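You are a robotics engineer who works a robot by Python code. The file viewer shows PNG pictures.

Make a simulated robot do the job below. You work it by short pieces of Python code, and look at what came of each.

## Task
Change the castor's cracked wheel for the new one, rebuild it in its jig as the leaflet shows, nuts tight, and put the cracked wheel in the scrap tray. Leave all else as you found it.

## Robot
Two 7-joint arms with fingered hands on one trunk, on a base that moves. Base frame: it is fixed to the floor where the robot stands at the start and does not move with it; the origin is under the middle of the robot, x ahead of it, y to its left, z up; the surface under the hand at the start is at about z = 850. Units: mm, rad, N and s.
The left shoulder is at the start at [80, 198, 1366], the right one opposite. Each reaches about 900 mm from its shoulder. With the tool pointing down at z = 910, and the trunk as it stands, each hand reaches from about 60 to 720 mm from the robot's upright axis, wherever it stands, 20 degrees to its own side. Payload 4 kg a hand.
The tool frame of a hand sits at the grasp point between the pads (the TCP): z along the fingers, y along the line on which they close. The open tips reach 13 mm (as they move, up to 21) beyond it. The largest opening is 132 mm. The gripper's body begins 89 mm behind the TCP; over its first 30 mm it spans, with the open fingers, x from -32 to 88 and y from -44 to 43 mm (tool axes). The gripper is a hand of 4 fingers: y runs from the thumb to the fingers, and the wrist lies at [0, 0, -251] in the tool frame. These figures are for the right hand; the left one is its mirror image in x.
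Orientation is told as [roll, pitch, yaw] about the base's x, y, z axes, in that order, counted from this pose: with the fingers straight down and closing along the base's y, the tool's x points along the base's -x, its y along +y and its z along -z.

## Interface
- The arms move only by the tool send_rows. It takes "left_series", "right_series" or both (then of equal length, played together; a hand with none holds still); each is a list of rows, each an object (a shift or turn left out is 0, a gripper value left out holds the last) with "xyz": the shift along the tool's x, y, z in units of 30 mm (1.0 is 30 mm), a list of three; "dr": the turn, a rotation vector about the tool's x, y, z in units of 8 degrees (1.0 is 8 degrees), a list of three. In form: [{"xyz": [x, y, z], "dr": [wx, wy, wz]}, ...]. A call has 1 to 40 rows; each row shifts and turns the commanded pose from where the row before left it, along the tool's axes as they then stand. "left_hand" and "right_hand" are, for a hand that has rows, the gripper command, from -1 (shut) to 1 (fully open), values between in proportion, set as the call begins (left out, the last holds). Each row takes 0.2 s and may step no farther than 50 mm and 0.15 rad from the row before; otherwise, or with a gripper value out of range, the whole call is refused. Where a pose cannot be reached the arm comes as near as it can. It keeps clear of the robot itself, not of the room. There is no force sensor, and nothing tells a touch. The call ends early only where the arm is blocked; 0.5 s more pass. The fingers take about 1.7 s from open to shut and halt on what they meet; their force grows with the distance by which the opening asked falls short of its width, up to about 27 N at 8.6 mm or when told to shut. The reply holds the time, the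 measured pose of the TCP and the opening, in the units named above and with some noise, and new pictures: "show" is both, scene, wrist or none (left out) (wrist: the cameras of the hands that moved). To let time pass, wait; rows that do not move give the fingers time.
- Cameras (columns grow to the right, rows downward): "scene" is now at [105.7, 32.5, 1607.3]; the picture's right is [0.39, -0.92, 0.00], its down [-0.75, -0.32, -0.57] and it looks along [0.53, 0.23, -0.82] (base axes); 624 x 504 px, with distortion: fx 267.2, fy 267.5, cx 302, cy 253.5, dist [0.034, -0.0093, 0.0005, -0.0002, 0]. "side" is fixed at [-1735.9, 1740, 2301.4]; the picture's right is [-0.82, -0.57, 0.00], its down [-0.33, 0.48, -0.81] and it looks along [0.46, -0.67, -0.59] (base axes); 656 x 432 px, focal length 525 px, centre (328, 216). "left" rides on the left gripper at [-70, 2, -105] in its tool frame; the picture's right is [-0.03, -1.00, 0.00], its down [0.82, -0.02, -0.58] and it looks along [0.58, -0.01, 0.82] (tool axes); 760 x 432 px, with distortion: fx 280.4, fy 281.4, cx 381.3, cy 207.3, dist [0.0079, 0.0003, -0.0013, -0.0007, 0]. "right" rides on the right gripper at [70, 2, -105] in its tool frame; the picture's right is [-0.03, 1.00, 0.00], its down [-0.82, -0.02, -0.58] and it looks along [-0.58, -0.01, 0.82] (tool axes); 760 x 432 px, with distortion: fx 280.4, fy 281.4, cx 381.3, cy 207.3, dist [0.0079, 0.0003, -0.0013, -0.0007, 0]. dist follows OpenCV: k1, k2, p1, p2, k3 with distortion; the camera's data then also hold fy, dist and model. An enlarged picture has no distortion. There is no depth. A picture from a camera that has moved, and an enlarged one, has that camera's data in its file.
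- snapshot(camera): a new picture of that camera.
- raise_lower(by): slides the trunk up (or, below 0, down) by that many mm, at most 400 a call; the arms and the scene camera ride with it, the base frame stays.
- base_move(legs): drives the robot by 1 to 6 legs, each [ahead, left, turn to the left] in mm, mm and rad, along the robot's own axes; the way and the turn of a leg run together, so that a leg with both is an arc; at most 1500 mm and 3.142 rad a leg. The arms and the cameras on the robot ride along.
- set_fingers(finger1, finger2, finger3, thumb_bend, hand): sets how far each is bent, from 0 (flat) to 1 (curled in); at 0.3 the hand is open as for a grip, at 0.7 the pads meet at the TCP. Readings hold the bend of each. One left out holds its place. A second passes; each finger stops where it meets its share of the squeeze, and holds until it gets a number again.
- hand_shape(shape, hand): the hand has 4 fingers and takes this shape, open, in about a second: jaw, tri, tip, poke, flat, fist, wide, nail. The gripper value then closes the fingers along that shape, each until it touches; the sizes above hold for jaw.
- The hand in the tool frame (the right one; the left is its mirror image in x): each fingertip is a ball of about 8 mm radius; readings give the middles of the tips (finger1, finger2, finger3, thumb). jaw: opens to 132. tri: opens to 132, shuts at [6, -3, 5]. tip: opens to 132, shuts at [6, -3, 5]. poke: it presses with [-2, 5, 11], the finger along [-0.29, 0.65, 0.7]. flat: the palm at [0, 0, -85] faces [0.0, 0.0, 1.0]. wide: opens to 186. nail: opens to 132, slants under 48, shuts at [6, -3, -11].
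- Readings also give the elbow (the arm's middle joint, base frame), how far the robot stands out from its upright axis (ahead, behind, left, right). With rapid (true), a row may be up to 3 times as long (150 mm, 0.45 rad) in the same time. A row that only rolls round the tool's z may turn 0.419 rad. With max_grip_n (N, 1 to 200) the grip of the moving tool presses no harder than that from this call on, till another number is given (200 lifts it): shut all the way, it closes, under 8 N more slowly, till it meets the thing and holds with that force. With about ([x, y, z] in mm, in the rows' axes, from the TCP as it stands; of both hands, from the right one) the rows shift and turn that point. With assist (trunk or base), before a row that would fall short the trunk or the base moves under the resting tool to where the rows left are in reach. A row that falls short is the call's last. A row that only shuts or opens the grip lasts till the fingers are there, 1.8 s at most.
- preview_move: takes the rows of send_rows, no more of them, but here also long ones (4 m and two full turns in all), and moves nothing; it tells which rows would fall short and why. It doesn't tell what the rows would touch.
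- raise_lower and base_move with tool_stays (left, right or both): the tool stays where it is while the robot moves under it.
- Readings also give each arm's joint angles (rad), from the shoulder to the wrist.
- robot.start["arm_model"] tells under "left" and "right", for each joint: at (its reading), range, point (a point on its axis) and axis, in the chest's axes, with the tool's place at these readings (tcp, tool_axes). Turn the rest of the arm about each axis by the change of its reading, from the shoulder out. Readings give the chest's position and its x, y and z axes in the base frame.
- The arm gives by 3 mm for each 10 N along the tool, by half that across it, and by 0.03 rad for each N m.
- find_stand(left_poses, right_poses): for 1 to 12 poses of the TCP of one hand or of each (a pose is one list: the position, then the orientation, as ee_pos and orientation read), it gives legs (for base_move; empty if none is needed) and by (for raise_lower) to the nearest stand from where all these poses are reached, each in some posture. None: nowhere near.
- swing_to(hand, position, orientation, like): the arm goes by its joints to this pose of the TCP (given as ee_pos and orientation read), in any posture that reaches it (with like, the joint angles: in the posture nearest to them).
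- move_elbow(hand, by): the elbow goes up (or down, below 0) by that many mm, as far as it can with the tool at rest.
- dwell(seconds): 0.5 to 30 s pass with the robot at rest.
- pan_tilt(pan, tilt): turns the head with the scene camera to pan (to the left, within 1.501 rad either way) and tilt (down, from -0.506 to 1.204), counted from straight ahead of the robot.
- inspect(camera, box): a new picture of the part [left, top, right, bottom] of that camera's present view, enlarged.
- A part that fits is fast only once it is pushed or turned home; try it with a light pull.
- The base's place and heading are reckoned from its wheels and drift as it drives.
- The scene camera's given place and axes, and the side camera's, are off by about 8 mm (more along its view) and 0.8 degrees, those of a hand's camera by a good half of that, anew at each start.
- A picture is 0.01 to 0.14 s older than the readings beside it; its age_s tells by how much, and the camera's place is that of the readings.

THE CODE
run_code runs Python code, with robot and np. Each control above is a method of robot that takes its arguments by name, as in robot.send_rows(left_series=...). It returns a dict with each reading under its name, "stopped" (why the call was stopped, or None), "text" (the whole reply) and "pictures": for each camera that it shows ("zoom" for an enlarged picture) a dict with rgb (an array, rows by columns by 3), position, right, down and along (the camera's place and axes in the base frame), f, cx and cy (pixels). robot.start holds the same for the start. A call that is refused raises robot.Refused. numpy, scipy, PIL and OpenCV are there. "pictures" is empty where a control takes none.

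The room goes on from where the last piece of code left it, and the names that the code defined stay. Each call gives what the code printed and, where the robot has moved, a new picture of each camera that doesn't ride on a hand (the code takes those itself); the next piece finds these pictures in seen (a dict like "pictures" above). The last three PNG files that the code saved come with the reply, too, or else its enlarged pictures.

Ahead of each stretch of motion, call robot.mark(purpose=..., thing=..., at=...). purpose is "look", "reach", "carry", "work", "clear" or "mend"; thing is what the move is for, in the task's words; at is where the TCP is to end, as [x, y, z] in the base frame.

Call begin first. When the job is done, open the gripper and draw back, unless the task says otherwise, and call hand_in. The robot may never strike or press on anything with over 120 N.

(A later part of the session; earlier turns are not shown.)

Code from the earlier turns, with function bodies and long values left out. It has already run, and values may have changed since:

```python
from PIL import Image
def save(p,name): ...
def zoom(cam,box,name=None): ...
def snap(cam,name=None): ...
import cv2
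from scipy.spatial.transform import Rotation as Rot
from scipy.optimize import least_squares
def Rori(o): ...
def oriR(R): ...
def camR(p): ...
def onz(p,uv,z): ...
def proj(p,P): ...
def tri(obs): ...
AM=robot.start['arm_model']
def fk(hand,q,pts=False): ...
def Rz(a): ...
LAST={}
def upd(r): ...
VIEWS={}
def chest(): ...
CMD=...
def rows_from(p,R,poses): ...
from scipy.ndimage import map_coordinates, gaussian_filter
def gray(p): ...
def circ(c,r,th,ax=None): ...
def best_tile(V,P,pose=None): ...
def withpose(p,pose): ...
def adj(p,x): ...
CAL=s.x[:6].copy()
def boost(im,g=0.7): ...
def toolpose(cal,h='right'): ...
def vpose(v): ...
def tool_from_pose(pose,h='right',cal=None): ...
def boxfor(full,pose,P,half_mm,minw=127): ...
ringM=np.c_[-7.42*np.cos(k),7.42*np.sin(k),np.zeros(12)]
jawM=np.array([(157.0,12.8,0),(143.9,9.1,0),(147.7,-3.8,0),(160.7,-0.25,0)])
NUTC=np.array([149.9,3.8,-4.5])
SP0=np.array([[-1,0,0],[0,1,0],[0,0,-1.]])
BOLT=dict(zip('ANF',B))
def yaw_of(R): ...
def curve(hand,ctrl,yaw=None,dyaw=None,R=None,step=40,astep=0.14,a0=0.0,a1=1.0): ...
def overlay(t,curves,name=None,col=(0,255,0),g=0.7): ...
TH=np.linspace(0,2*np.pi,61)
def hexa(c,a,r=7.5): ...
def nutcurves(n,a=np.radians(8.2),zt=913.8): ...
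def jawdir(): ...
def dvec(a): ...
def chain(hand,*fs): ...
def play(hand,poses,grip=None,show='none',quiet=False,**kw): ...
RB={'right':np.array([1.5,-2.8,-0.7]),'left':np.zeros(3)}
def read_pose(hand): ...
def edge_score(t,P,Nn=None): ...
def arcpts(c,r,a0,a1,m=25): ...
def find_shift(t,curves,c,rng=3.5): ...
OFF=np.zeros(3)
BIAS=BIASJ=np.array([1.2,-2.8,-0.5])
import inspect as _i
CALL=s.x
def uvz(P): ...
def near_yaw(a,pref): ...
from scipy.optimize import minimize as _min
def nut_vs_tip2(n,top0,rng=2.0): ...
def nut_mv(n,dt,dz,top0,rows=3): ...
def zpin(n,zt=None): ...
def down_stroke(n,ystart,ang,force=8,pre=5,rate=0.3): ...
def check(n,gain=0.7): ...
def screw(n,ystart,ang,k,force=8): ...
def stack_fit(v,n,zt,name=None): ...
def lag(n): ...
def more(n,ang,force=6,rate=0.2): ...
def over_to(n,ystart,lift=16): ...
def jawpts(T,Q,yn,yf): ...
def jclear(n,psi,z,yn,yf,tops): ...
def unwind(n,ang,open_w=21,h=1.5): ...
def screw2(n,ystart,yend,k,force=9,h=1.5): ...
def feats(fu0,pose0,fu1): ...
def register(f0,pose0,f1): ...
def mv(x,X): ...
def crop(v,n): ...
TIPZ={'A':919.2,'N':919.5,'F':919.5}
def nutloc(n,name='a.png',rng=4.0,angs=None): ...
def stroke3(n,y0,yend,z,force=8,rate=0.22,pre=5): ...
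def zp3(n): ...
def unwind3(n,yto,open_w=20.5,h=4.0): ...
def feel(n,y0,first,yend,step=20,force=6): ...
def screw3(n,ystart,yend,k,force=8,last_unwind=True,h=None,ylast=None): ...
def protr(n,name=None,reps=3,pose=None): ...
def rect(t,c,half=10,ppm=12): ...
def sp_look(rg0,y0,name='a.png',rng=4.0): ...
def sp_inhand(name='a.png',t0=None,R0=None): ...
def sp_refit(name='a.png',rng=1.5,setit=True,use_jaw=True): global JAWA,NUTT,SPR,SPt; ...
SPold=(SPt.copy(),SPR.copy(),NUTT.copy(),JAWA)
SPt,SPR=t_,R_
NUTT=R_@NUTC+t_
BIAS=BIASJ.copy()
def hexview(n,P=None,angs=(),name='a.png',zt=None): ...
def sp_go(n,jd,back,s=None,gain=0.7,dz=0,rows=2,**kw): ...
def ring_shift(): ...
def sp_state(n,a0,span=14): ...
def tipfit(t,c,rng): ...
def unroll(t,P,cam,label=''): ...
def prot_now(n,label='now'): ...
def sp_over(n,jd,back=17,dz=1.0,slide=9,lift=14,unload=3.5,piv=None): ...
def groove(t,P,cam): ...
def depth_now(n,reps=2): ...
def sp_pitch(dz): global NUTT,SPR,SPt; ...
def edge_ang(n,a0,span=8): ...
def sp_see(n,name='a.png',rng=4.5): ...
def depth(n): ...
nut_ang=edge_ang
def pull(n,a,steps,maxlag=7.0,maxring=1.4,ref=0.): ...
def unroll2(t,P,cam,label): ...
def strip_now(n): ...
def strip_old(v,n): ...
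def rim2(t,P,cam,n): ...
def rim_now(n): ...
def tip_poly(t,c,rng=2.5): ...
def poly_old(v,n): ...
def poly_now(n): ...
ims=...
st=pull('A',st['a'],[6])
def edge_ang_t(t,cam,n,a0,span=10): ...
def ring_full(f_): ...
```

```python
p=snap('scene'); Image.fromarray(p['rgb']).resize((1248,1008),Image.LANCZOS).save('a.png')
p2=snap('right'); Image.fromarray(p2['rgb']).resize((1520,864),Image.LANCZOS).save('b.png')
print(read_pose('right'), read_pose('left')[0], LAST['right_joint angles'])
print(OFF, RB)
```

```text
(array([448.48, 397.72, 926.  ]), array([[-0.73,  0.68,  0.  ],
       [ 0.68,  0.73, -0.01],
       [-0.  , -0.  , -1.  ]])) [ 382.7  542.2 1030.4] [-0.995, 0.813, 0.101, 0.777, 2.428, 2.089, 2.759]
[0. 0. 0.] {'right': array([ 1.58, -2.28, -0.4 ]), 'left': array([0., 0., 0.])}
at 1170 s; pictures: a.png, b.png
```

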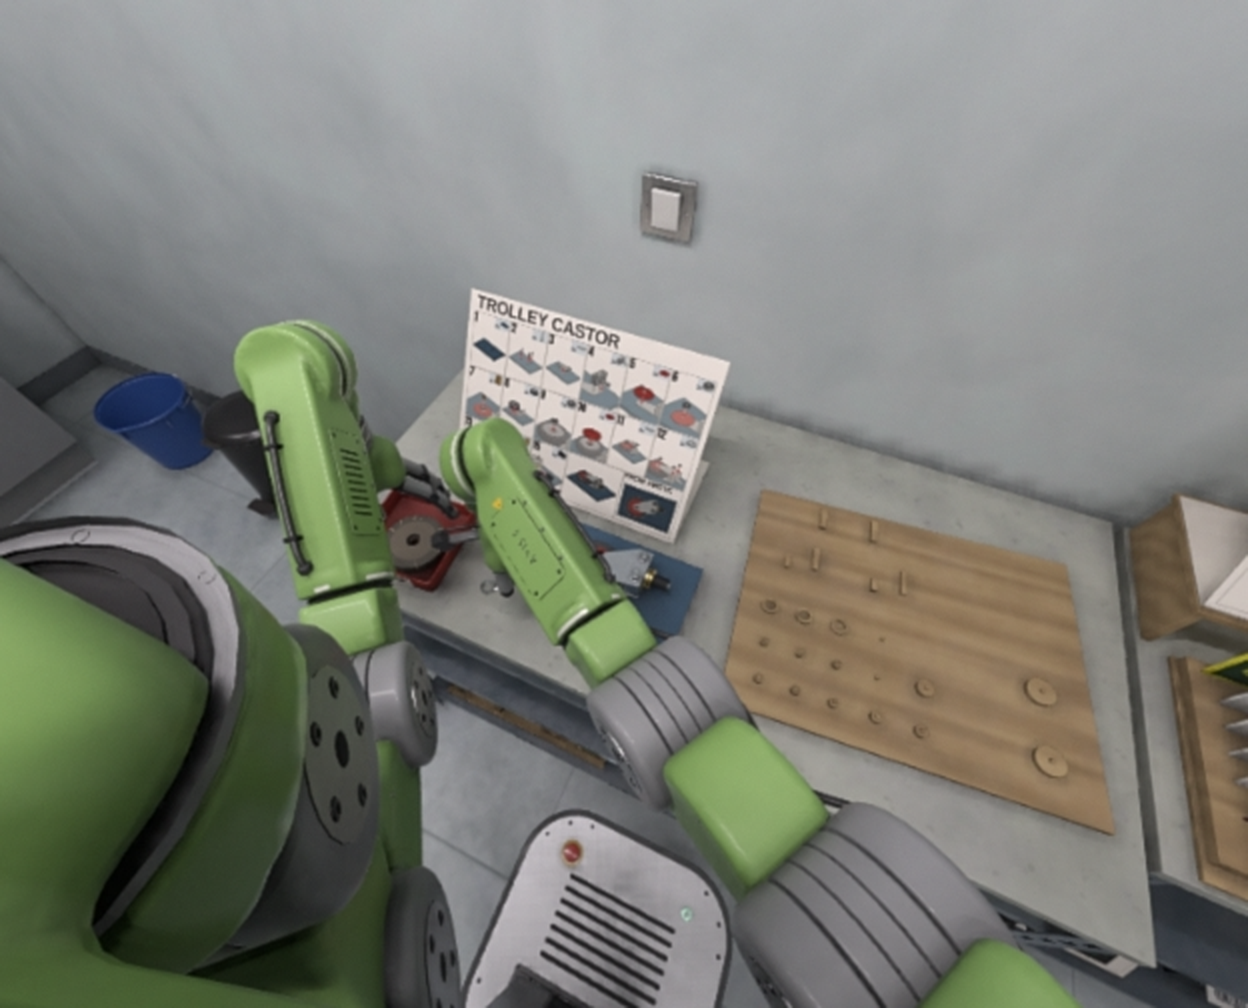

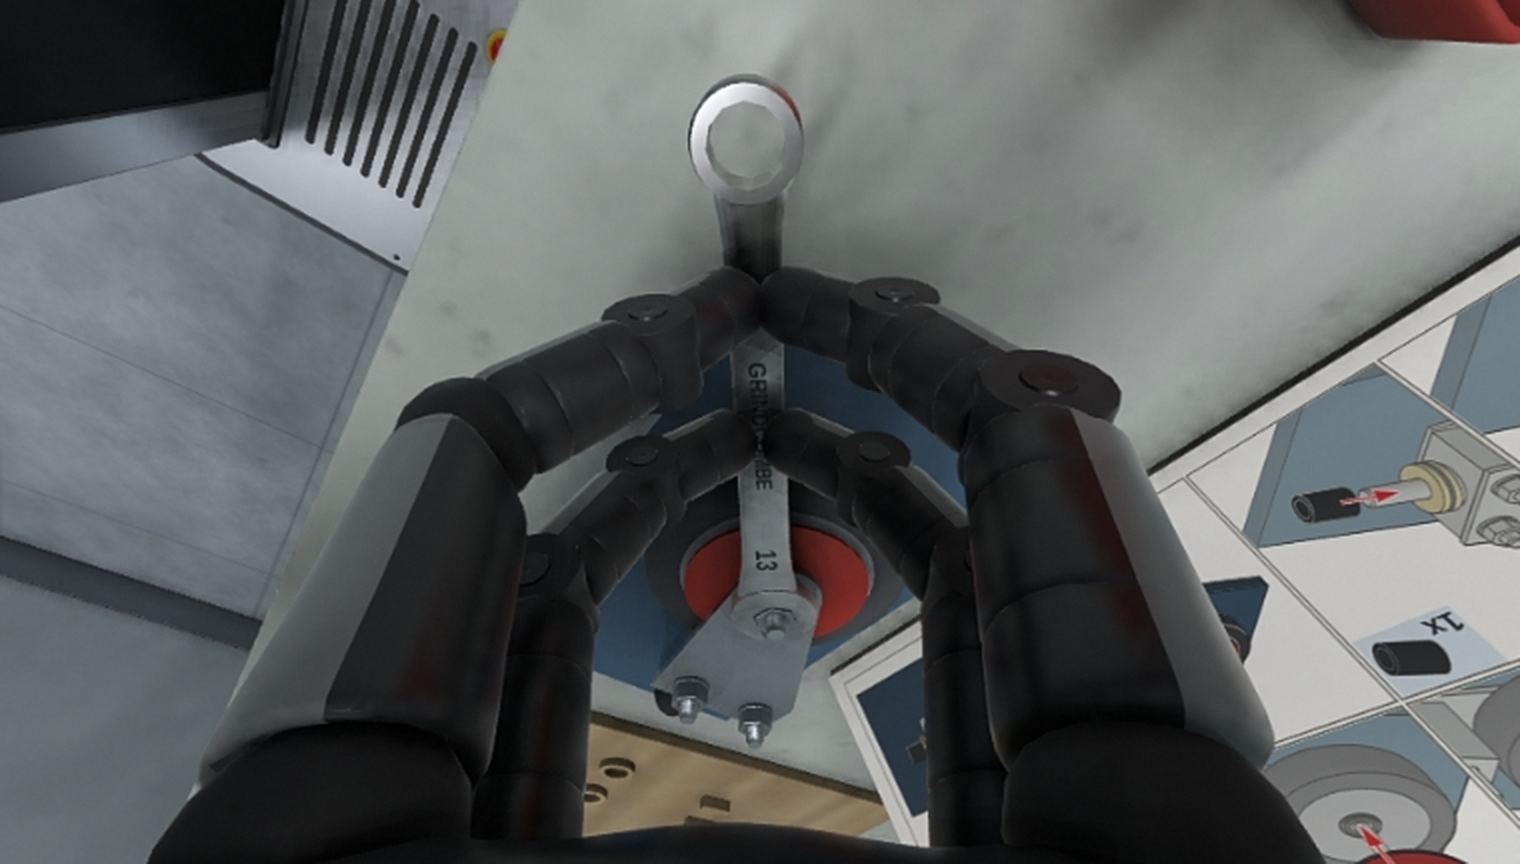

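```python
RING0=np.array([690.5,-66,869.2]); YS0=-1.422
Qh=Rori([0,0,YS0]); Ph=RING0-Qh@SPt; print('Ph',Ph.round(1))
p,Rc=CMD['right']; j=jawdir(); d=dvec(j)
def plan():
    p,Rc=CMD['right']
    ps=[(p-4*d,Rc),(p-9*d+[0,0,0.5],Rc),(p-12*d+[0,0,8],Rc),(p-14*d+[0,0,22],Rc)]
    return ps
ps=chain('right',plan,lambda:curve('right',[p-14*d+[0,0,75],p+[70,-190,75],Ph+[-60,130,110],Ph+[0,0,50],Ph+[0,0,9]],yaw=YS0,a0=0.1,a1=0.85))
for P,Q in ps:
    print(P.round(0),round(np.degrees(yaw_of(Q)),1),'tcp uvz',uvz(P),'tip',uvz(P+Q@(NUTT+[-12,0,3])))
print([ (n,uvz(BOLT[n])) for n in BOLT])
r=robot.preview_move(right_series=rows_from(*CMD['right'],ps)); print(r['text'])
```

```text
Ph [ 697.9 -113.5  876. ]
[445. 399. 927.] -42.7 tcp uvz [-112.7  149.6  927.3] tip [-38.9  63.1 909.3]
[441. 401. 928.] -42.7 tcp uvz [-116.8  152.5  927.8] tip [-43.   66.  909.8]
[438. 403. 935.] -42.7 tcp uvz [-119.2  154.3  935.3] tip [-45.4  67.7 917.3]
[437. 404. 949.] -42.7 tcp uvz [-120.9  155.5  949.3] tip [-47.   68.9 931.3]
[440. 395. 965.] -42.7 tcp uvz [-118.3  146.2  965.2] tip [-44.5  59.7 947.2]
[455. 362. 979.] -42.7 tcp uvz [-108.4  111.8  979.2] tip [-34.6  25.2 961.2]
[471. 328. 985.] -45.6 tcp uvz [-97.2  75.3 985.3] tip [-27.9 -14.9 967.3]
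[488. 293. 988.] -48.8 tcp uvz [-85.5  38.6 988.1] tip [-21.4 -55.4 970.1]
[505. 258. 989.] -52.0 tcp uvz [-73.4   1.8 989. ] tip [-14.7 -95.6 971. ]
[523. 224. 988.] -55.3 tcp uvz [-61.1 -34.8 988.4] tip [  -8.  -135.4  970.4]
[540. 190. 987.] -58.5 tcp uvz [-48.6 -71.4 986.6] tip [  -1.3 -174.8  968.6]
[558. 155. 984.] -61.7 tcp uvz [ -36.  -107.8  983.6] tip [   5.5 -213.8  965.6]
[576. 121. 980.] -65.0 tcp uvz [ -23.2 -144.1  979.5] tip [  12.2 -252.2  961.5]
[594.  87. 974.] -68.2 tcp uvz [ -10.4 -180.2  974.3] tip [  18.8 -290.2  956.3]
[612.  54. 968.] -71.4 tcp uvz [   2.4 -216.1  967.9] tip [  25.4 -327.6  949.9]
[629.  20. 960.] -74.7 tcp uvz [  15.1 -251.8  960.1] tip [  31.8 -364.3  942.1]
[647. -13. 951.] -77.9 tcp uvz [  27.7 -287.1  950.5] tip [  38.  -400.4  932.5]
[664. -46. 939.] -81.2 tcp uvz [  39.9 -321.9  938.8] tip [  43.8 -435.6  920.8]
[680. -77. 924.] -81.5 tcp uvz [  51.5 -355.5  923.7] tip [  54.7 -469.2  905.7]
[ 694. -106.  902.] -81.5 tcp uvz [  61.5 -385.7  901.9] tip [  64.7 -499.4  883.9]
[ 698. -113.  885.] -81.5 tcp uvz [  64.  -393.7  885. ] tip [  67.3 -507.4  867. ]
[('A', array([-42.6,  69. , 919.5])), ('N', array([-34. ,  -0. , 919.5])), ('F', array([ -0. ,  -0. , 919.5]))]
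every row is in reach
right fingertips at the last pose, as now bent (base frame): [[702.0, -92.0, 882.0], [708.0, -127.0, 881.0], [691.0, -130.0, 881.0], [688.0, -93.0, 883.0]]
at 1170 s; pictures: scene, side
```

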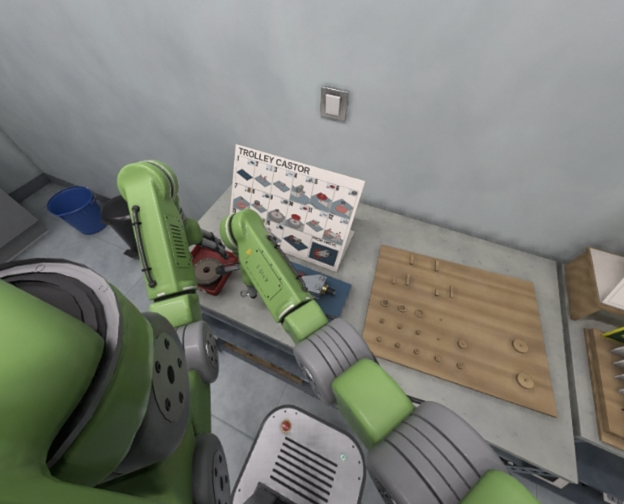

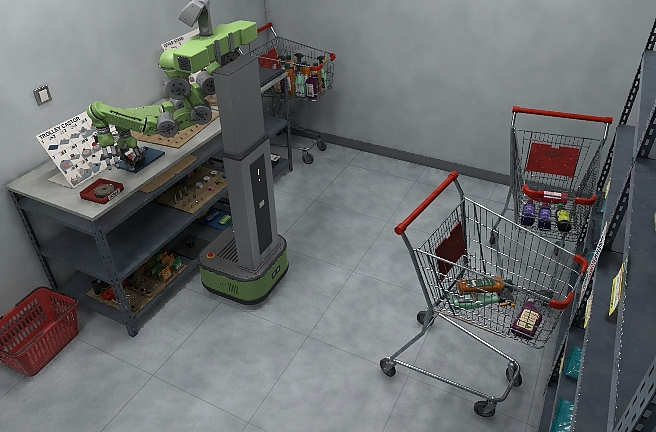

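```python
a0_,im0_,off0_,q0_=nut_ang('A',-89.7,14); print(a0_,off0_,q0_)
robot.mark(purpose='clear',thing='spanner off the axle nut',at=ps[4][0].tolist())
r=play('right',ps[:5])
print('ring shift',ring_shift())
p2=snap('right'); Image.fromarray(p2['rgb']).resize((1520,864),Image.LANCZOS).save('b.png')
z=zoom('right',[300,240,460,380]); save(z,'a.png')
```

```text
-89.7 [ 1.25 -2.99] 0.951752296731767
t 1171.4 r [439.9 397.  963. ] err [-0.5  2.1 -2.2] rot [ 3. -1. -2.] w 0.0 j7 2.662  
ring shift [-1.22  3.45]
at 1172 s; pictures: scene, side, b.png, a.png
```

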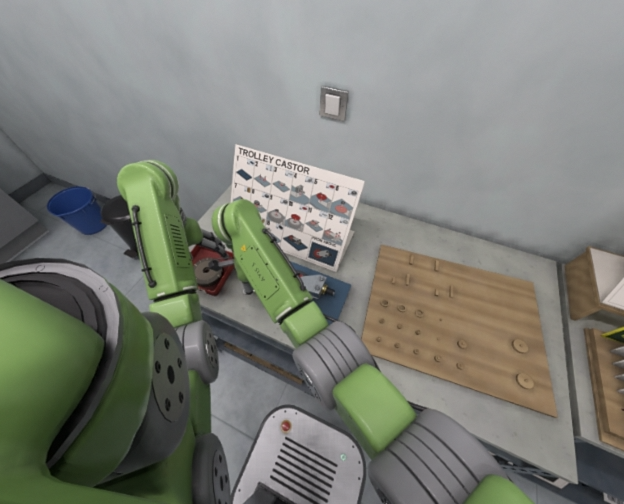

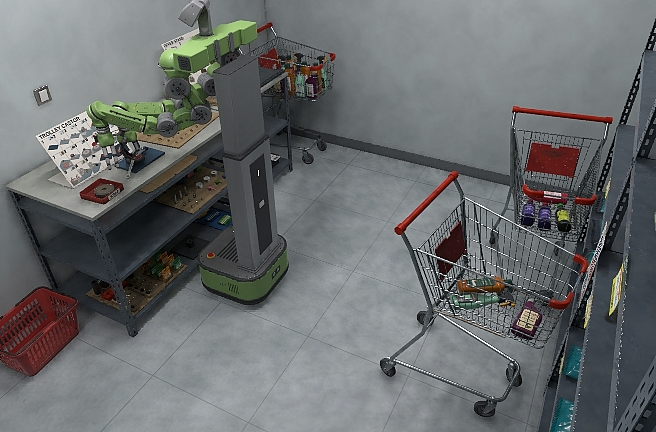

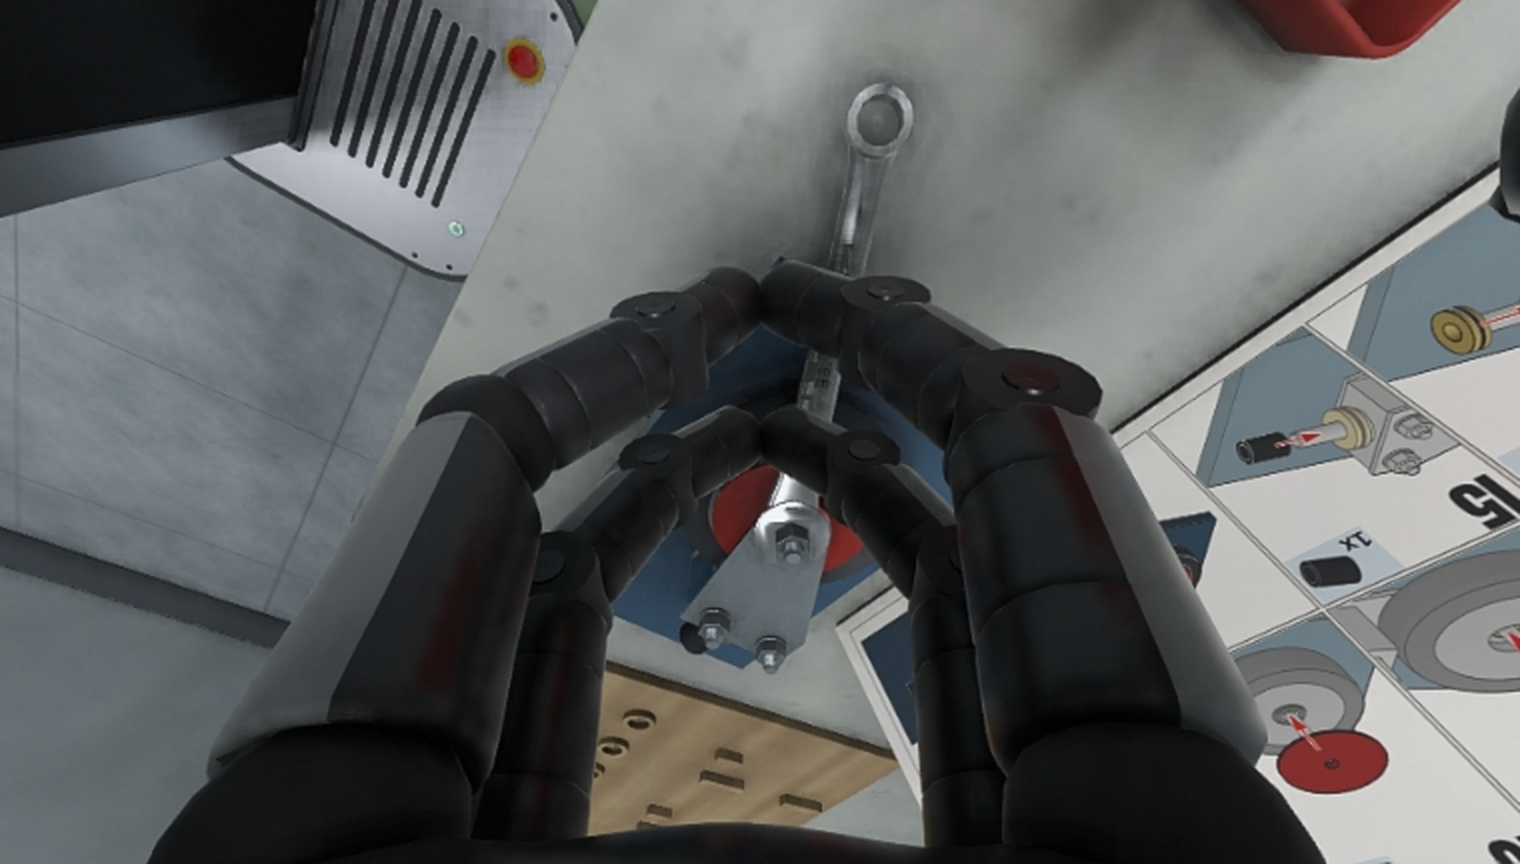

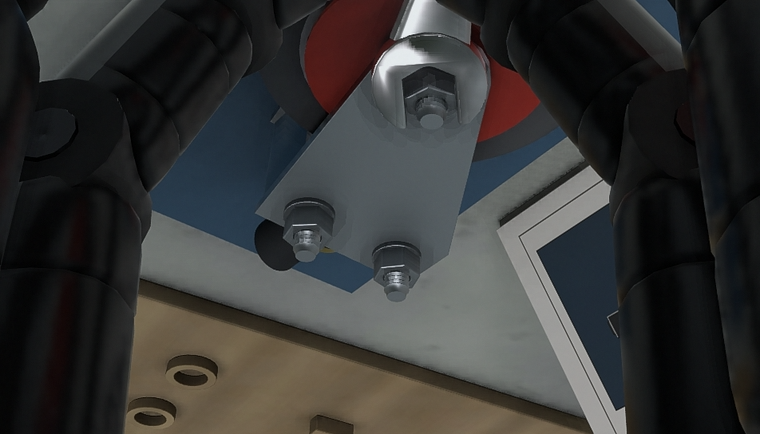

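```python
z1=zoom('right',[360,20,520,160]); z2=zoom('right',[340,160,460,300]); z3=zoom('left',[0,0,760,432]); 
Image.fromarray(np.vstack([z1['rgb'],z2['rgb']])).save('a.png'); save(z3,'b.png')
z4=zoom('side',[105,130,175,180]); save(z4,'c.png')
print(LAST['right_fingertips'],LAST['right_grip_width'])
```

```text
[[17.5, 6.7, 6.0], [-18.1, 6.6, 5.8], [-17.8, -7.3, 5.0], [18.6, -6.0, 5.4]] 0.0
at 1172 s; pictures: a.png, b.png, c.png
```

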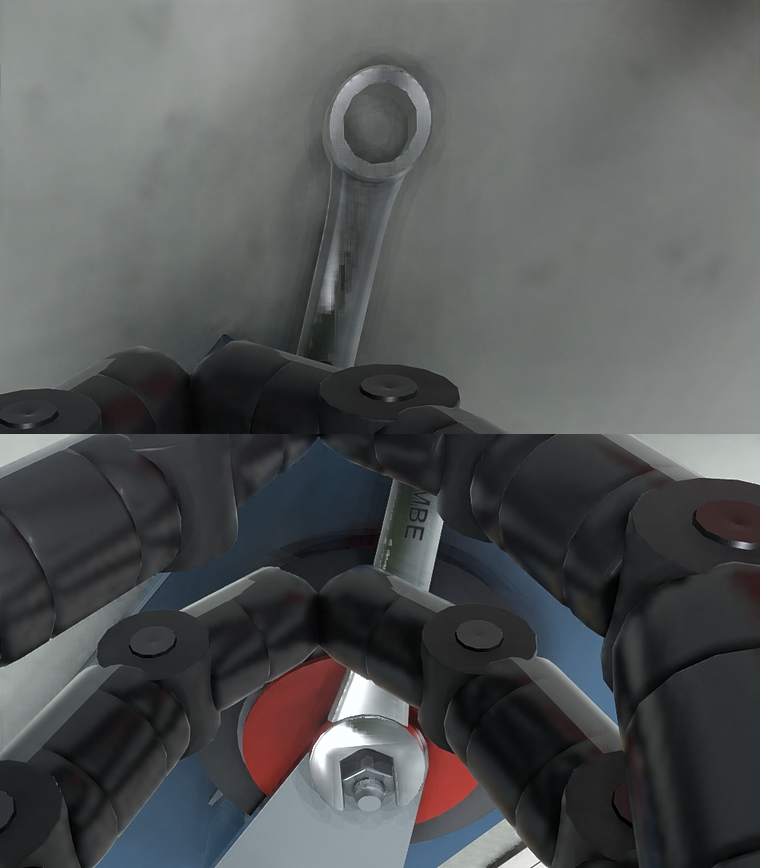

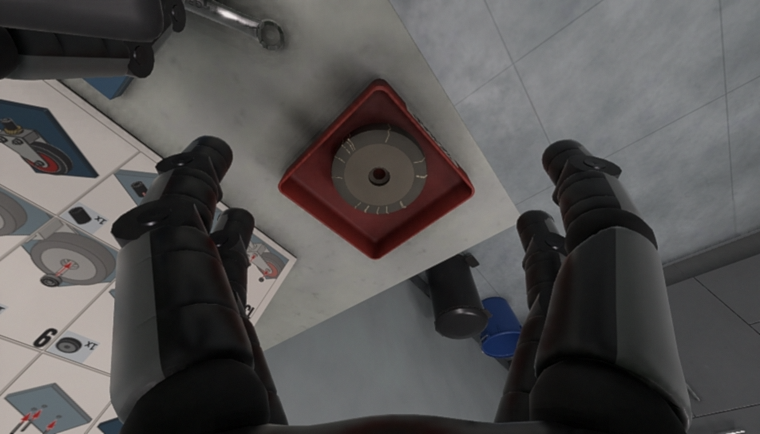

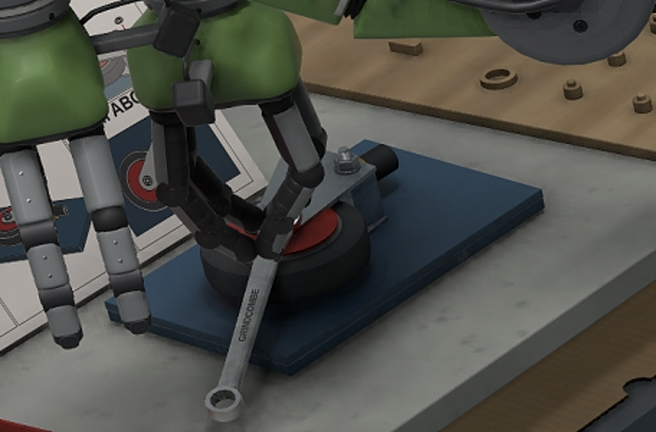

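```python
fu=snap('right'); poseR=adj(fu,CAL+np.r_[camR(fu).T@BIASJ,0,0,0]); print(tool_from_pose(poseR)[0])
tR=withpose(zoom('right',[405,30,475,90]),poseR); tJ=withpose(zoom('right',[365,235,430,295]),poseR); tB=withpose(zoom('right',[330,290,410,345]),poseR)
tS=zoom('side',[118,146,150,182]); tL=zoom('left',[200,0,310,62])
Image.fromarray(np.vstack([boost(tR['rgb']),boost(tJ['rgb'],0.9)])).save('a.png'); Image.fromarray(np.vstack([boost(overlay(tB,nutcurves('N')[:1]+nutcurves('F')[:1],g=1.0),0.8),boost(tL['rgb'])])).save('b.png'); Image.fromarray(boost(tS['rgb'])).save('c.png')
print(NUTC,SP0,ringM[:3]); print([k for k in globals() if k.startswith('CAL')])
```

```text
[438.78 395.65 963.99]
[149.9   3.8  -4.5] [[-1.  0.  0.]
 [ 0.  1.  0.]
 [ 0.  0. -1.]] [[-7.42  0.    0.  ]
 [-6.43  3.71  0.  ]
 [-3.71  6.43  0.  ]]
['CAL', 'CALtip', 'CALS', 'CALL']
at 1172 s; pictures: a.png, b.png, c.png
```

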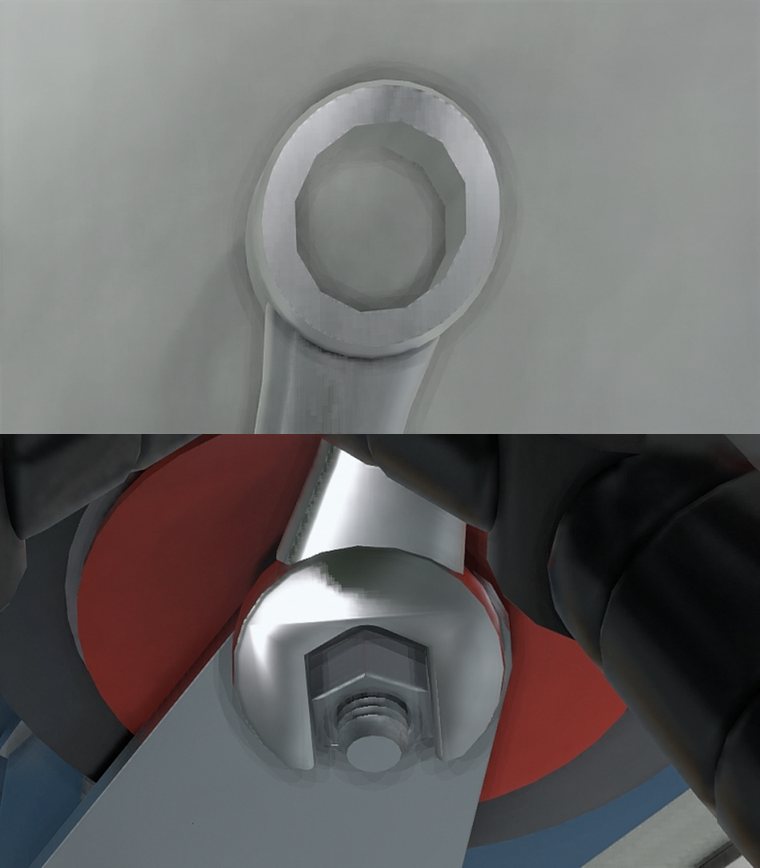

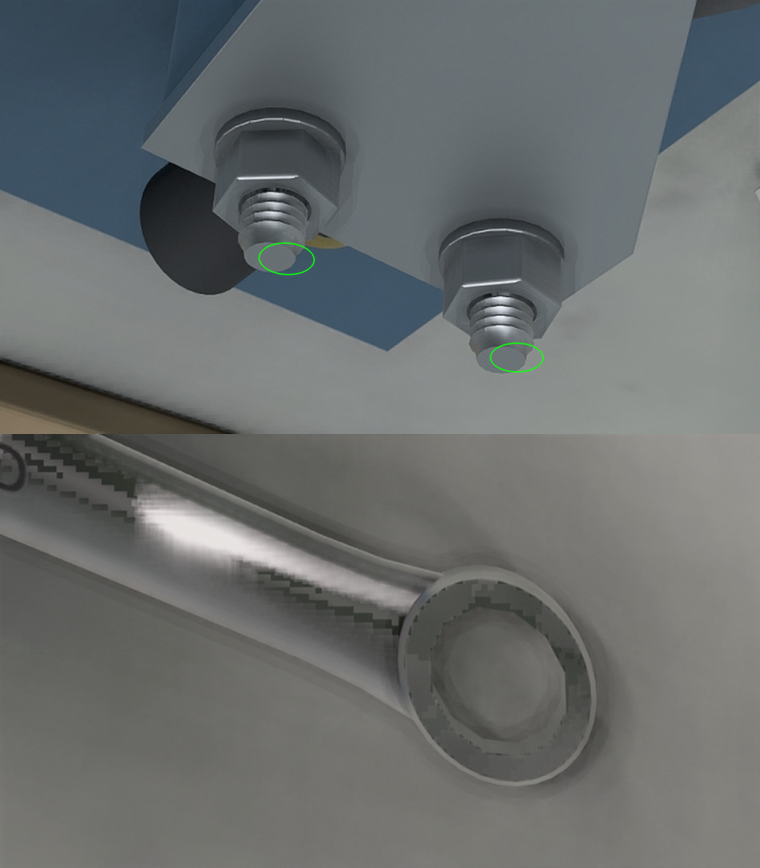

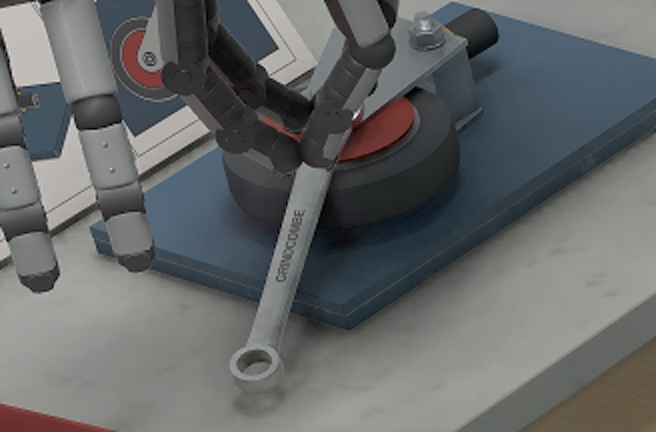

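```python
D0=np.r_[camR(fu).T@BIASJ,0,0,0]
obsB=[(tB,BOLT['N']+[0,0,0.3],(277,258)),(tB,BOLT['F']+[0,0,0.3],(507,358)),(tJ,BOLT['A']+[0,0,0.3],(372,319))]
s=least_squares(lambda D:np.r_[np.concatenate([(proj(withpose(t,adj(fu,CAL+D)),P)-uv)/4 for t,P,uv in obsB]),(D-D0)[:3]/1.0,D[3:]/2],D0)
poseR=adj(fu,CAL+s.x); print('res',(s.fun[:6]*4).round(1),'TCP',tool_from_pose(poseR)[0],'read',read_pose('right')[0],'bias',camR(fu)@s.x[:3])
tR,tJ,tB=[withpose(t,poseR) for t in (tR,tJ,tB)]
tLc=withpose(tL,adj(tL,CALL)) if False else tL
Jpx=np.array([(443,328),(428,212),(304,221),(313,334)],float)
def spR(x): return Rz(x[3])@Rot.from_rotvec([0,-x[4],0]).as_matrix()@Rot.from_rotvec([x[5],0,0]).as_matrix()
def f(x):
    R=spR(x); c=proj(tR,circ(np.zeros(3),10.05,TH)@R.T+x[:3]); ci=proj(tR,ringM@R.T+x[:3])
    return np.r_[(proj(tJ,jawM@R.T+x[:3])-Jpx).ravel()/3,(np.array([ci[:,0].min(),ci[:,0].max(),ci[:,1].min(),ci[:,1].max()])-[295,466,121,311])/1.5,(np.array([c[:,0].min(),c[:,0].max(),c[:,1].min(),c[:,1].max()])-[262,499,84,346])/1.5]
s=least_squares(f,[410,420,870,-0.8,0.3,0]); XS=s.x; RS=spR(XS)
print(XS[:3],np.degrees(XS[3:]),s.fun.round(1))
for q in [0,30,48,66,84,100,120,149.9]: print(q,(RS@[q,0,-4.5]+XS[:3]).round(1))
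print('nut centre',RS@NUTC+XS[:3],'A',BOLT['A'])
print('tri with left',tri([(tR,(380,216)),(tL,(500,236))]))
Image.fromarray(np.vstack([overlay(tR,[circ(np.zeros(3),10.05,TH)@RS.T+XS[:3],np.vstack([ringM,ringM[:1]])@RS.T+XS[:3]]),overlay(tJ,[jawM@RS.T+XS[:3]]+nutcurves('A',np.radians(30)),g=0.9)])).save('a.png')
```

```text
res [-1.2 -0.7 -0.4 -1.9  3.2  3.1] TCP [439.78 396.19 964.23] read [439.88 397.02 963.  ] bias [ 2.13 -2.33 -0.26]
[437.41 450.62 871.63] [-56.06  18.15   5.55] [-1.8 -0.6  0.8  0.9  0.7  0.6  0.4 -0.5  0.1 -0.4  0.1 -0.2 -0.2  0.4  0.2 -0.3]
0 [438.5 449.7 867.4]
30 [454.5 426.1 876.7]
48 [464.  411.9 882.3]
66 [473.6 397.7 887.9]
84 [483.1 383.5 893.5]
100 [491.6 370.9 898.5]
120 [502.2 355.1 904.8]
149.9 [518.1 331.5 914.1]
nut centre [521.15 333.74 914.42] A [526.41 329.33 919.5 ]
tri with left (array([444.87, 451.63, 839.24]), array([0.27, 0.27]))
at 1172 s; pictures: a.png
```

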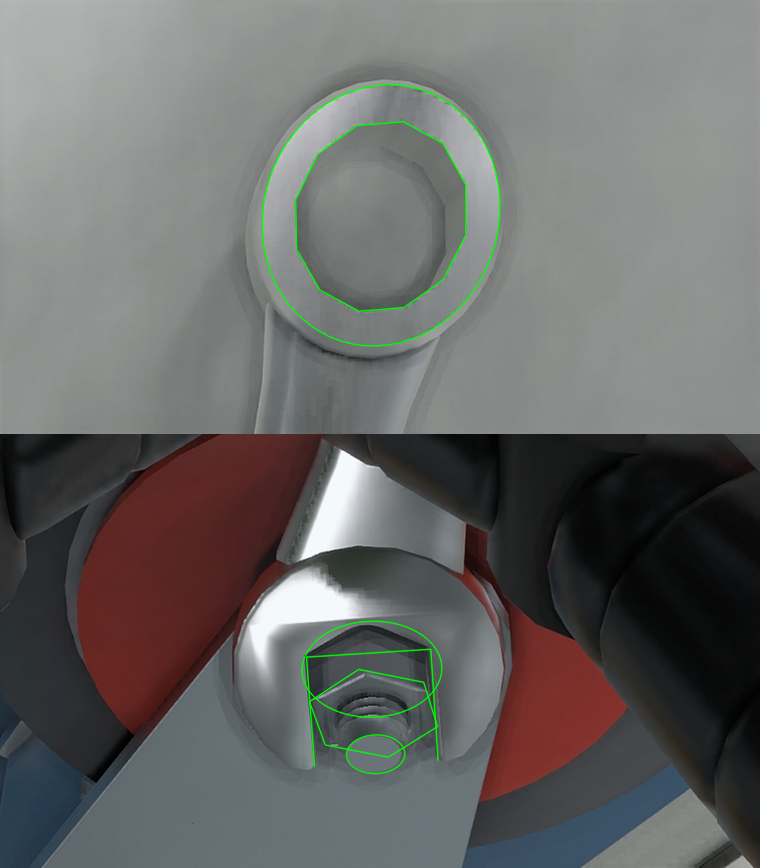

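```python
fR=withpose(fu,poseR); print('jig corner',onz(fR,(390,130),864))
print('left',CMD['left'][0],np.degrees(yaw_of(CMD['left'][1])),LAST['left_joint angles'],LAST['left_elbow'] if 'left_elbow' in LAST else [k for k in LAST])
XG=XS.copy(); XG[5]=np.radians(3); RG=spR(XG); Qg=RG@SP0.T
Pg=RS@[62,0.6,-4.5]+XS[:3]-Qg@[0,0,7.0]; Ppre=Pg-Qg@[0,0,32]; print(Pg,Ppre,oriR(Qg))
pl,Rl=CMD['left']; PL=np.array([290.,610,1090])
psL=curve('left',[pl+[-25,25,30],PL],R=Rl,step=35); psR=curve('right',[CMD['right'][0]+[15,3,0],Ppre-Qg@[0,0,15],Ppre],R=Qg,astep=0.1)
print(len(psL),len(psR))
n=max(len(psL),len(psR)+1); a=psL+[psL[-1]]*(n-len(psL)); b=[tuple(CMD['right'])]*(n-len(psR))+psR
r=robot.preview_move(left_series=rows_from(*CMD['left'],a+[a[-1]]),right_series=rows_from(*CMD['right'],b+[(Pg,Qg)])); print(r['text'])
```

```text
jig corner [449.93 395.78 864.  ]
left [ 385.  540. 1030.] -120.49999999999999 [0.719, -0.52, 1.595, 0.976, 1.892, 2.806, 0.485] [199.0, 318.4, 1175.1]
[470.41 402.78 893.39] [463.46 410.1  923.75] [ 0.05 -0.32 -0.98]
5 5
left hand would fall short: row 2, 3, 4, 5 (row 2: joint 3, 6 at its end (1 is at the shoulder); short by 23.0 mm and 0.0 rad; the last pose is in reach with the trunk moved by 50.0 mm; with assist the robot looks for a place from which the rows are in reach)
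right hand would fall short: row 5, 6, 7 (row 5: joint 7 at its end (1 is at the shoulder); short by 14.0 mm and 0.105 rad; the last pose is in reach with the trunk moved by -200.0 mm; with assist the robot looks for a place from which the rows are in reach)
left fingertips at the last pose, as now bent (base frame): [[342.0, 559.0, 1085.0], [360.0, 590.0, 1085.0], [233.0, 665.0, 1084.0], [215.0, 634.0, 1085.0]]
right fingertips at the last pose, as now bent (base frame): [[466.0, 423.0, 883.0], [485.0, 394.0, 893.0], [475.0, 387.0, 894.0], [456.0, 416.0, 882.0]]
at 1172 s; pictures: scene, side
```

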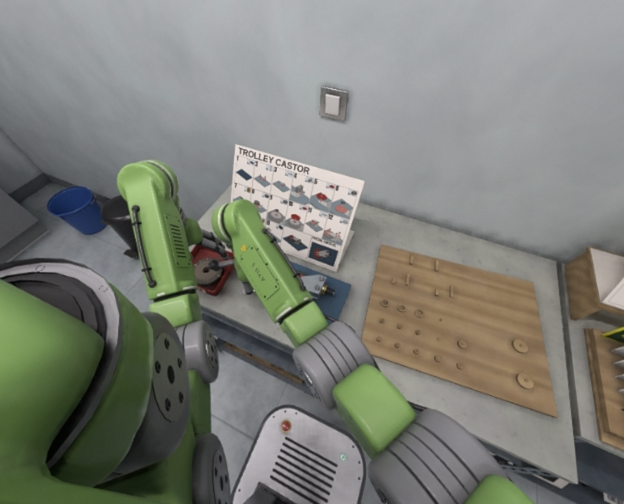

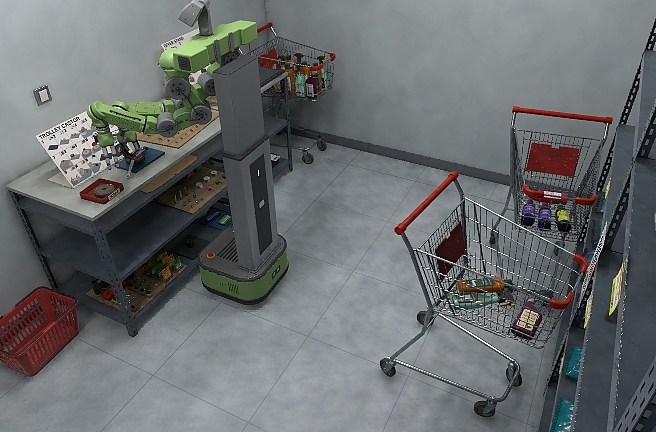

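```python
def pv(hand,ps):
    r=robot.preview_move(**{hand+'_series':rows_from(*CMD[hand],ps)}); return r['text'].split('\n')[0][:260]
print([ (j['range']) for j in robot.start['arm_model']['right']['joints']] if 'joints' in robot.start['arm_model']['right'] else robot.start['arm_model']['right'])
for PL_,tilt in [([360,660,1030],0),([330,660,1020],0),([340,650,1080],0.3),([300,650,1060],0.4),([380,680,1060],0.2)]:
    ax=np.cross([0,0,-1.],np.r_[np.array(PL_[:2])-[144,255],0]); ax/=np.linalg.norm(ax)
    print(PL_,tilt,pv('left',curve('left',[np.array(PL_,float)],R=Rot.from_rotvec(ax*tilt).as_matrix()@Rl,step=35)))
for pit,yw,rl in [(18,-56,0),(18,-56,6),(18,-52,3),(15,-54,3),(12,-56,3),(12,-53,3),(8,-56,3),(0,-56,0)]:
    Q_=spR([0,0,0,np.radians(yw),np.radians(pit),np.radians(rl)])@SP0.T
    print(pit,yw,rl,pv('right',curve('right',[Pg-Q_@[0,0,40],Pg],R=Q_,astep=0.1)))
Q_=Qg@Rz(np.pi); print('turned',pv('right',curve('right',[Pg+[0,-30,80],Pg-Q_@[0,0,40],Pg],dyaw=np.radians(166.7),R=Q_)))
```

```text
{'at': [-0.32079, 0.81193, 0.50126, 0.72274, 1.93435, 2.76478, 0.68452], 'range': [[-1.8675, 1.8675], [-1.15192, 2.16421], [-0.45379, 1.65806], [0.03491, 2.56563], [-2.86234, 2.86234], [-2.86234, 2.86234], [-3.00197, 3.00197]], 'point': [[76.4, -199.0, 100.2], [76.7, -198.9, 0.1], [192.6, -160.4, -115.1], [355.4, -106.3, -122.6], [453.6, -73.7, -110.8], [629.3, -15.3, -17.2], [629.6, -15.2, -87.2]], 'axis': [[0.0024, 0.001, -1.0], [0.3154, -0.949, -0.0002], [0.3154, -0.949, -0.0002], [0.3154, -0.949, -0.0002], [0.8471, 0.2814, 0.4508], [0.6728, 0.5482, -0.4969], [0.0041, 0.001, -1.0]], 'slides': [False, False, False, False, False, False, False], 'tcp': [630.3, -15.0, -268.6], 'tool_axes': [[-1.0, -0.0003, -0.0041], [-0.0003, 1.0, 0.001], [0.0041, 0.001, -1.0]]}
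[360, 660, 1030] 0 every row is in reach
[330, 660, 1020] 0 every row is in reach
[340, 650, 1080] 0.3 every row is in reach
[300, 650, 1060] 0.4 every row is in reach
[380, 680, 1060] 0.2 every row is in reach
18 -56 0 right hand would fall short: row 3, 4, 5 (row 3: joint 7 at its end (1 is at the shoulder); short by 10.0 mm and 0.035 rad; the last pose is in reach with the trunk moved by -200.0 mm; with assist the robot looks for a place from which the rows are in reach)
18 -56 6 right hand would fall short: row 3, 4, 5 (row 3: joint 7 at its end (1 is at the shoulder); short by 4.0 mm and 0.017 rad; the last pose is in reach with the trunk moved by -50.0 mm; with assist the robot looks for a place from which the rows are in reach)
18 -52 3 right hand would fall short: row 4, 5 (row 4: joint 7 at its end (1 is at the shoulder); short by 21.0 mm and 0.087 rad; the last pose is in reach with the trunk moved by -200.0 mm; with assist the robot looks for a place from which the rows are in reach)
15 -54 3 right hand would fall short: row 4, 5 (row 4: joint 7 at its end (1 is at the shoulder); short by 21.0 mm and 0.087 rad; the last pose is in reach with the trunk moved by -50.0 mm; with assist the robot looks for a place from which the rows are in reach)
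12 -56 3 right hand would fall short: row 4, 5 (row 4: joint 7 at its end (1 is at the shoulder); short by 19.0 mm and 0.07 rad; the last pose is in reach with the trunk moved by -50.0 mm; with assist the robot looks for a place from which the rows are in reach)
12 -53 3 right hand would fall short: row 3, 4 (row 3: joint 7 at its end (1 is at the shoulder); short by 10.0 mm and 0.035 rad; the last pose is in reach with the trunk moved by -50.0 mm; with assist the robot looks for a place from which the rows are in reach)
8 -56 3 right hand would fall short: row 3, 4 (row 3: joint 7 at its end (1 is at the shoulder); short by 11.0 mm and 0.035 rad; another posture of the arm reaches the last pose; with assist the robot looks for a place from which the rows are in reach)
0 -56 0 right hand would fall short: row 4 (row 4: joint 7 at its end (1 is at the shoulder); short by 14.0 mm and 0.035 rad; another posture of the arm reaches the last pose; with assist the robot looks for a place from which the rows are in reach)
turned right hand would fall short: row 13, 14, 15, 16, 17, 18, 19, 20, 21, 22, 23 (row 13: the arm is stretched; short by 4.0 mm and 0.105 rad; the last pose is in reach with the trunk moved by -200.0 mm; with assist the robot looks for a place from which the rows a
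at 1172 s; pictures: scene, side
```

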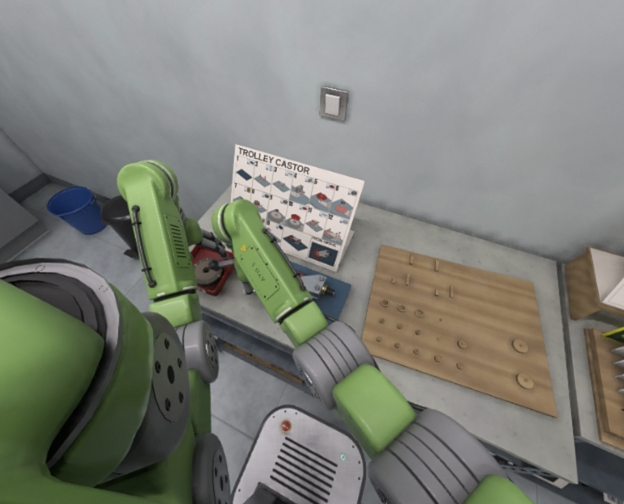

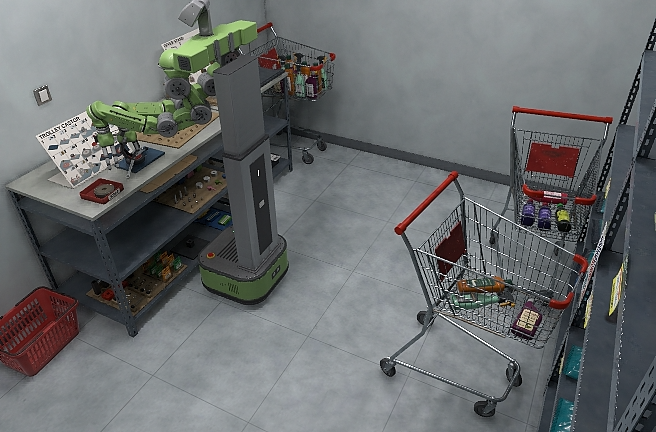

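```python
q0=np.array(LAST['right_joint angles']); c_,A_=chest(); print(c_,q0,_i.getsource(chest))
lo,hi=np.array(AM['right']['range']).T
def best_ik(P,Q,dz=0,shift=(0,0),turn=0,q0=q0):
    b=np.array([96,47,0.]); Rb=Rz(turn); c=b+Rb@(c_-b)+[shift[0],shift[1],dz]; A=Rb@A_; pos=A.T@(P-c); Rm=A.T@Q
    def f(q):
        T,Aq=fk('right',q); m=np.minimum(q-lo,hi-q)
        return np.r_[T-pos,200*Rot.from_matrix(Aq@Rm.T).as_rotvec(),3*np.maximum(0.35-m,0),0.05*(q-q0)]
    s=least_squares(f,q0,max_nfev=200); return s.x.round(2),round(float(np.linalg.norm(s.fun[:6])),1)
print('now',best_ik(*read_pose('right')))
for dz,sh,tn in [(0,(0,0),0),(-50,(0,0),0),(-100,(0,0),0),(-200,(0,0),0),(0,(-13,80),0),(0,(-20,125),0),(0,(-28,180),0),(-60,(-20,125),0),(0,(0,0),0.3)]:
    print(dz,sh,tn,best_ik(Pg,Qg,dz,sh,tn),'turned',best_ik(Pg,Qg@Rz(np.pi),dz,sh,tn,q0-[0,0,0,0,0,0,2.9]),'board',best_ik(Ph,Qh,dz,sh,tn)[0])
print(robot.find_stand(right_poses=[list(Ppre)+list(oriR(Qg)),list(Pg)+list(oriR(Qg)),list(Ph)+list(oriR(Qh))])['text'])
```

```text
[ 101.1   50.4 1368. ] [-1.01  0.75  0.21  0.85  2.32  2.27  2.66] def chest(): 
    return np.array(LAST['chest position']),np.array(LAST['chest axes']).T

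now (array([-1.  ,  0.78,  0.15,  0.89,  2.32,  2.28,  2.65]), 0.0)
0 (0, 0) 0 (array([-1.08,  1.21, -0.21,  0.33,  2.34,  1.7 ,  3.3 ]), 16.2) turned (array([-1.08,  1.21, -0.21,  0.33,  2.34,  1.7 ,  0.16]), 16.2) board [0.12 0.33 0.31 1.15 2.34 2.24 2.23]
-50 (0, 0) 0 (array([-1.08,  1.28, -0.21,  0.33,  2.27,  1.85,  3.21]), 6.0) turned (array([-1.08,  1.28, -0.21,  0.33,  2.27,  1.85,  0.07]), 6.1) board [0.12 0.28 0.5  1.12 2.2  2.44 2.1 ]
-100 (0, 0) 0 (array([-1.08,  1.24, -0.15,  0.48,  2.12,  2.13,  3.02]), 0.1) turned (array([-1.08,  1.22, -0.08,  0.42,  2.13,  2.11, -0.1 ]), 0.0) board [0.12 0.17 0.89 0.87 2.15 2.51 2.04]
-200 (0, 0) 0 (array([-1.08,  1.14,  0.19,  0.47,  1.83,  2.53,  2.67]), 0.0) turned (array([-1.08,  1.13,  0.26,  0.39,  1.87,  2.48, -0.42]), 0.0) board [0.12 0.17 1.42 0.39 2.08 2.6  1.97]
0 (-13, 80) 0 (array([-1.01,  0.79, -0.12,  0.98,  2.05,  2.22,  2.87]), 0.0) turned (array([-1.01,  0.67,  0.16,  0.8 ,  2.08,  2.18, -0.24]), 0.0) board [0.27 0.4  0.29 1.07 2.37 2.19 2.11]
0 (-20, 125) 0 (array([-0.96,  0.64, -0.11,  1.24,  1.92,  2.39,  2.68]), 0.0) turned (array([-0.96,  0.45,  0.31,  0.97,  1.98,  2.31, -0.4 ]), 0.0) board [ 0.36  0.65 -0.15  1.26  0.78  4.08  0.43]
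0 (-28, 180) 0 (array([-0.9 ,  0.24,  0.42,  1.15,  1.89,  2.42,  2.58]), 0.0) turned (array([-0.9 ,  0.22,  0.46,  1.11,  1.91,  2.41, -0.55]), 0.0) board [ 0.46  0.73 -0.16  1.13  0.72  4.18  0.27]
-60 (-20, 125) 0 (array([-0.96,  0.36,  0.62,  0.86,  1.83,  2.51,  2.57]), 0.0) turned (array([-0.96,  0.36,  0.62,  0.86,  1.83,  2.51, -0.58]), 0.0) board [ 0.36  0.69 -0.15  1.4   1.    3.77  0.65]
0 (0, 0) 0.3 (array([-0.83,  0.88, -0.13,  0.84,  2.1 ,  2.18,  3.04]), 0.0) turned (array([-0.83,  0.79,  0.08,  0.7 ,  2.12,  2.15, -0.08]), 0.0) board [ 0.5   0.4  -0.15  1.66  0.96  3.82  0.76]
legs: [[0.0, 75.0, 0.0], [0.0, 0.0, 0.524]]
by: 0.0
at 1172 s; pictures: scene, side
```

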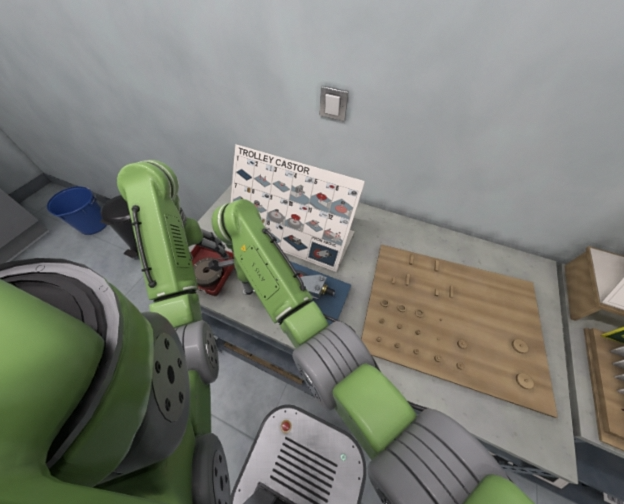

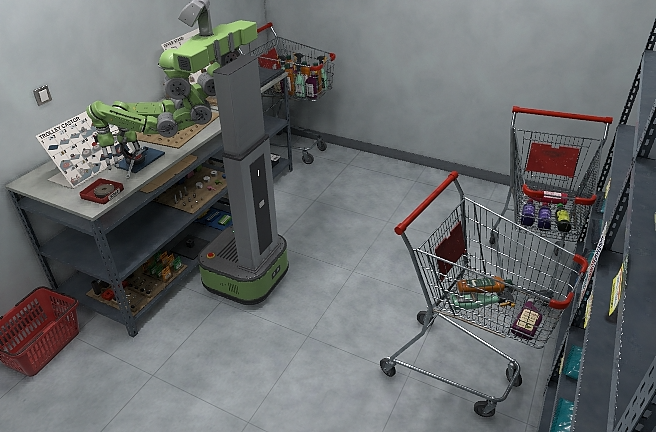

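```python
robot.mark(purpose='mend',thing='spanner left hanging on the axle nut',at=read_pose('right')[0].tolist())
r=upd(robot.base_move(legs=[[0,120,0]],tool_stays='right')); print(r['text'])
```

```text
time_s: 1174.7
left_ee_pos: [364.9, 658.1, 1030.1]
left_orientation: [-0.003, 0.001, -2.106]
left_grip_width: 131.9
left_shape: jaw
left_bend: [0.3, 0.3, 0.3, 0.3]
left_fingertips: [[-18.4, 74.3, 5.0], [18.8, 73.9, 4.3], [17.3, -73.5, 5.9], [-18.1, -74.6, 5.3]]
left_joint angles: [0.719, -0.518, 1.595, 0.974, 1.892, 2.806, 0.485]
left_elbow: [179.1, 437.2, 1174.7]
right_ee_pos: [438.2, 397.3, 964.1]
right_orientation: [0.0, -0.001, -0.75]
right_grip_width: 0.0
right_shape: jaw
right_bend: [0.71, 0.71, 0.71, 0.7]
right_fingertips: [[18.5, 5.5, 5.3], [-17.2, 4.9, 5.8], [-17.8, -4.6, 4.6], [18.4, -2.4, 3.9]]
right_joint angles: [-0.874, 0.234, 0.618, 1.152, 2.018, 2.669, 2.229]
right_elbow: [285.2, 142.3, 1122.5]
trunk travel left (down, up): [-778.0, 62.0]
robot x, y, heading: [80.4, 163.3, 0.159]
stands out: [445.0, 275.0, 516.0, 292.0]
chest position: [82.0, 167.0, 1366.9]
chest axes: [[0.9877, 0.156, -0.0016], [-0.156, 0.9877, -0.0013], [0.0014, 0.0015, 1.0]]
head pan, tilt: [0.405, 0.958]
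at 1175 s; pictures: scene, side
```

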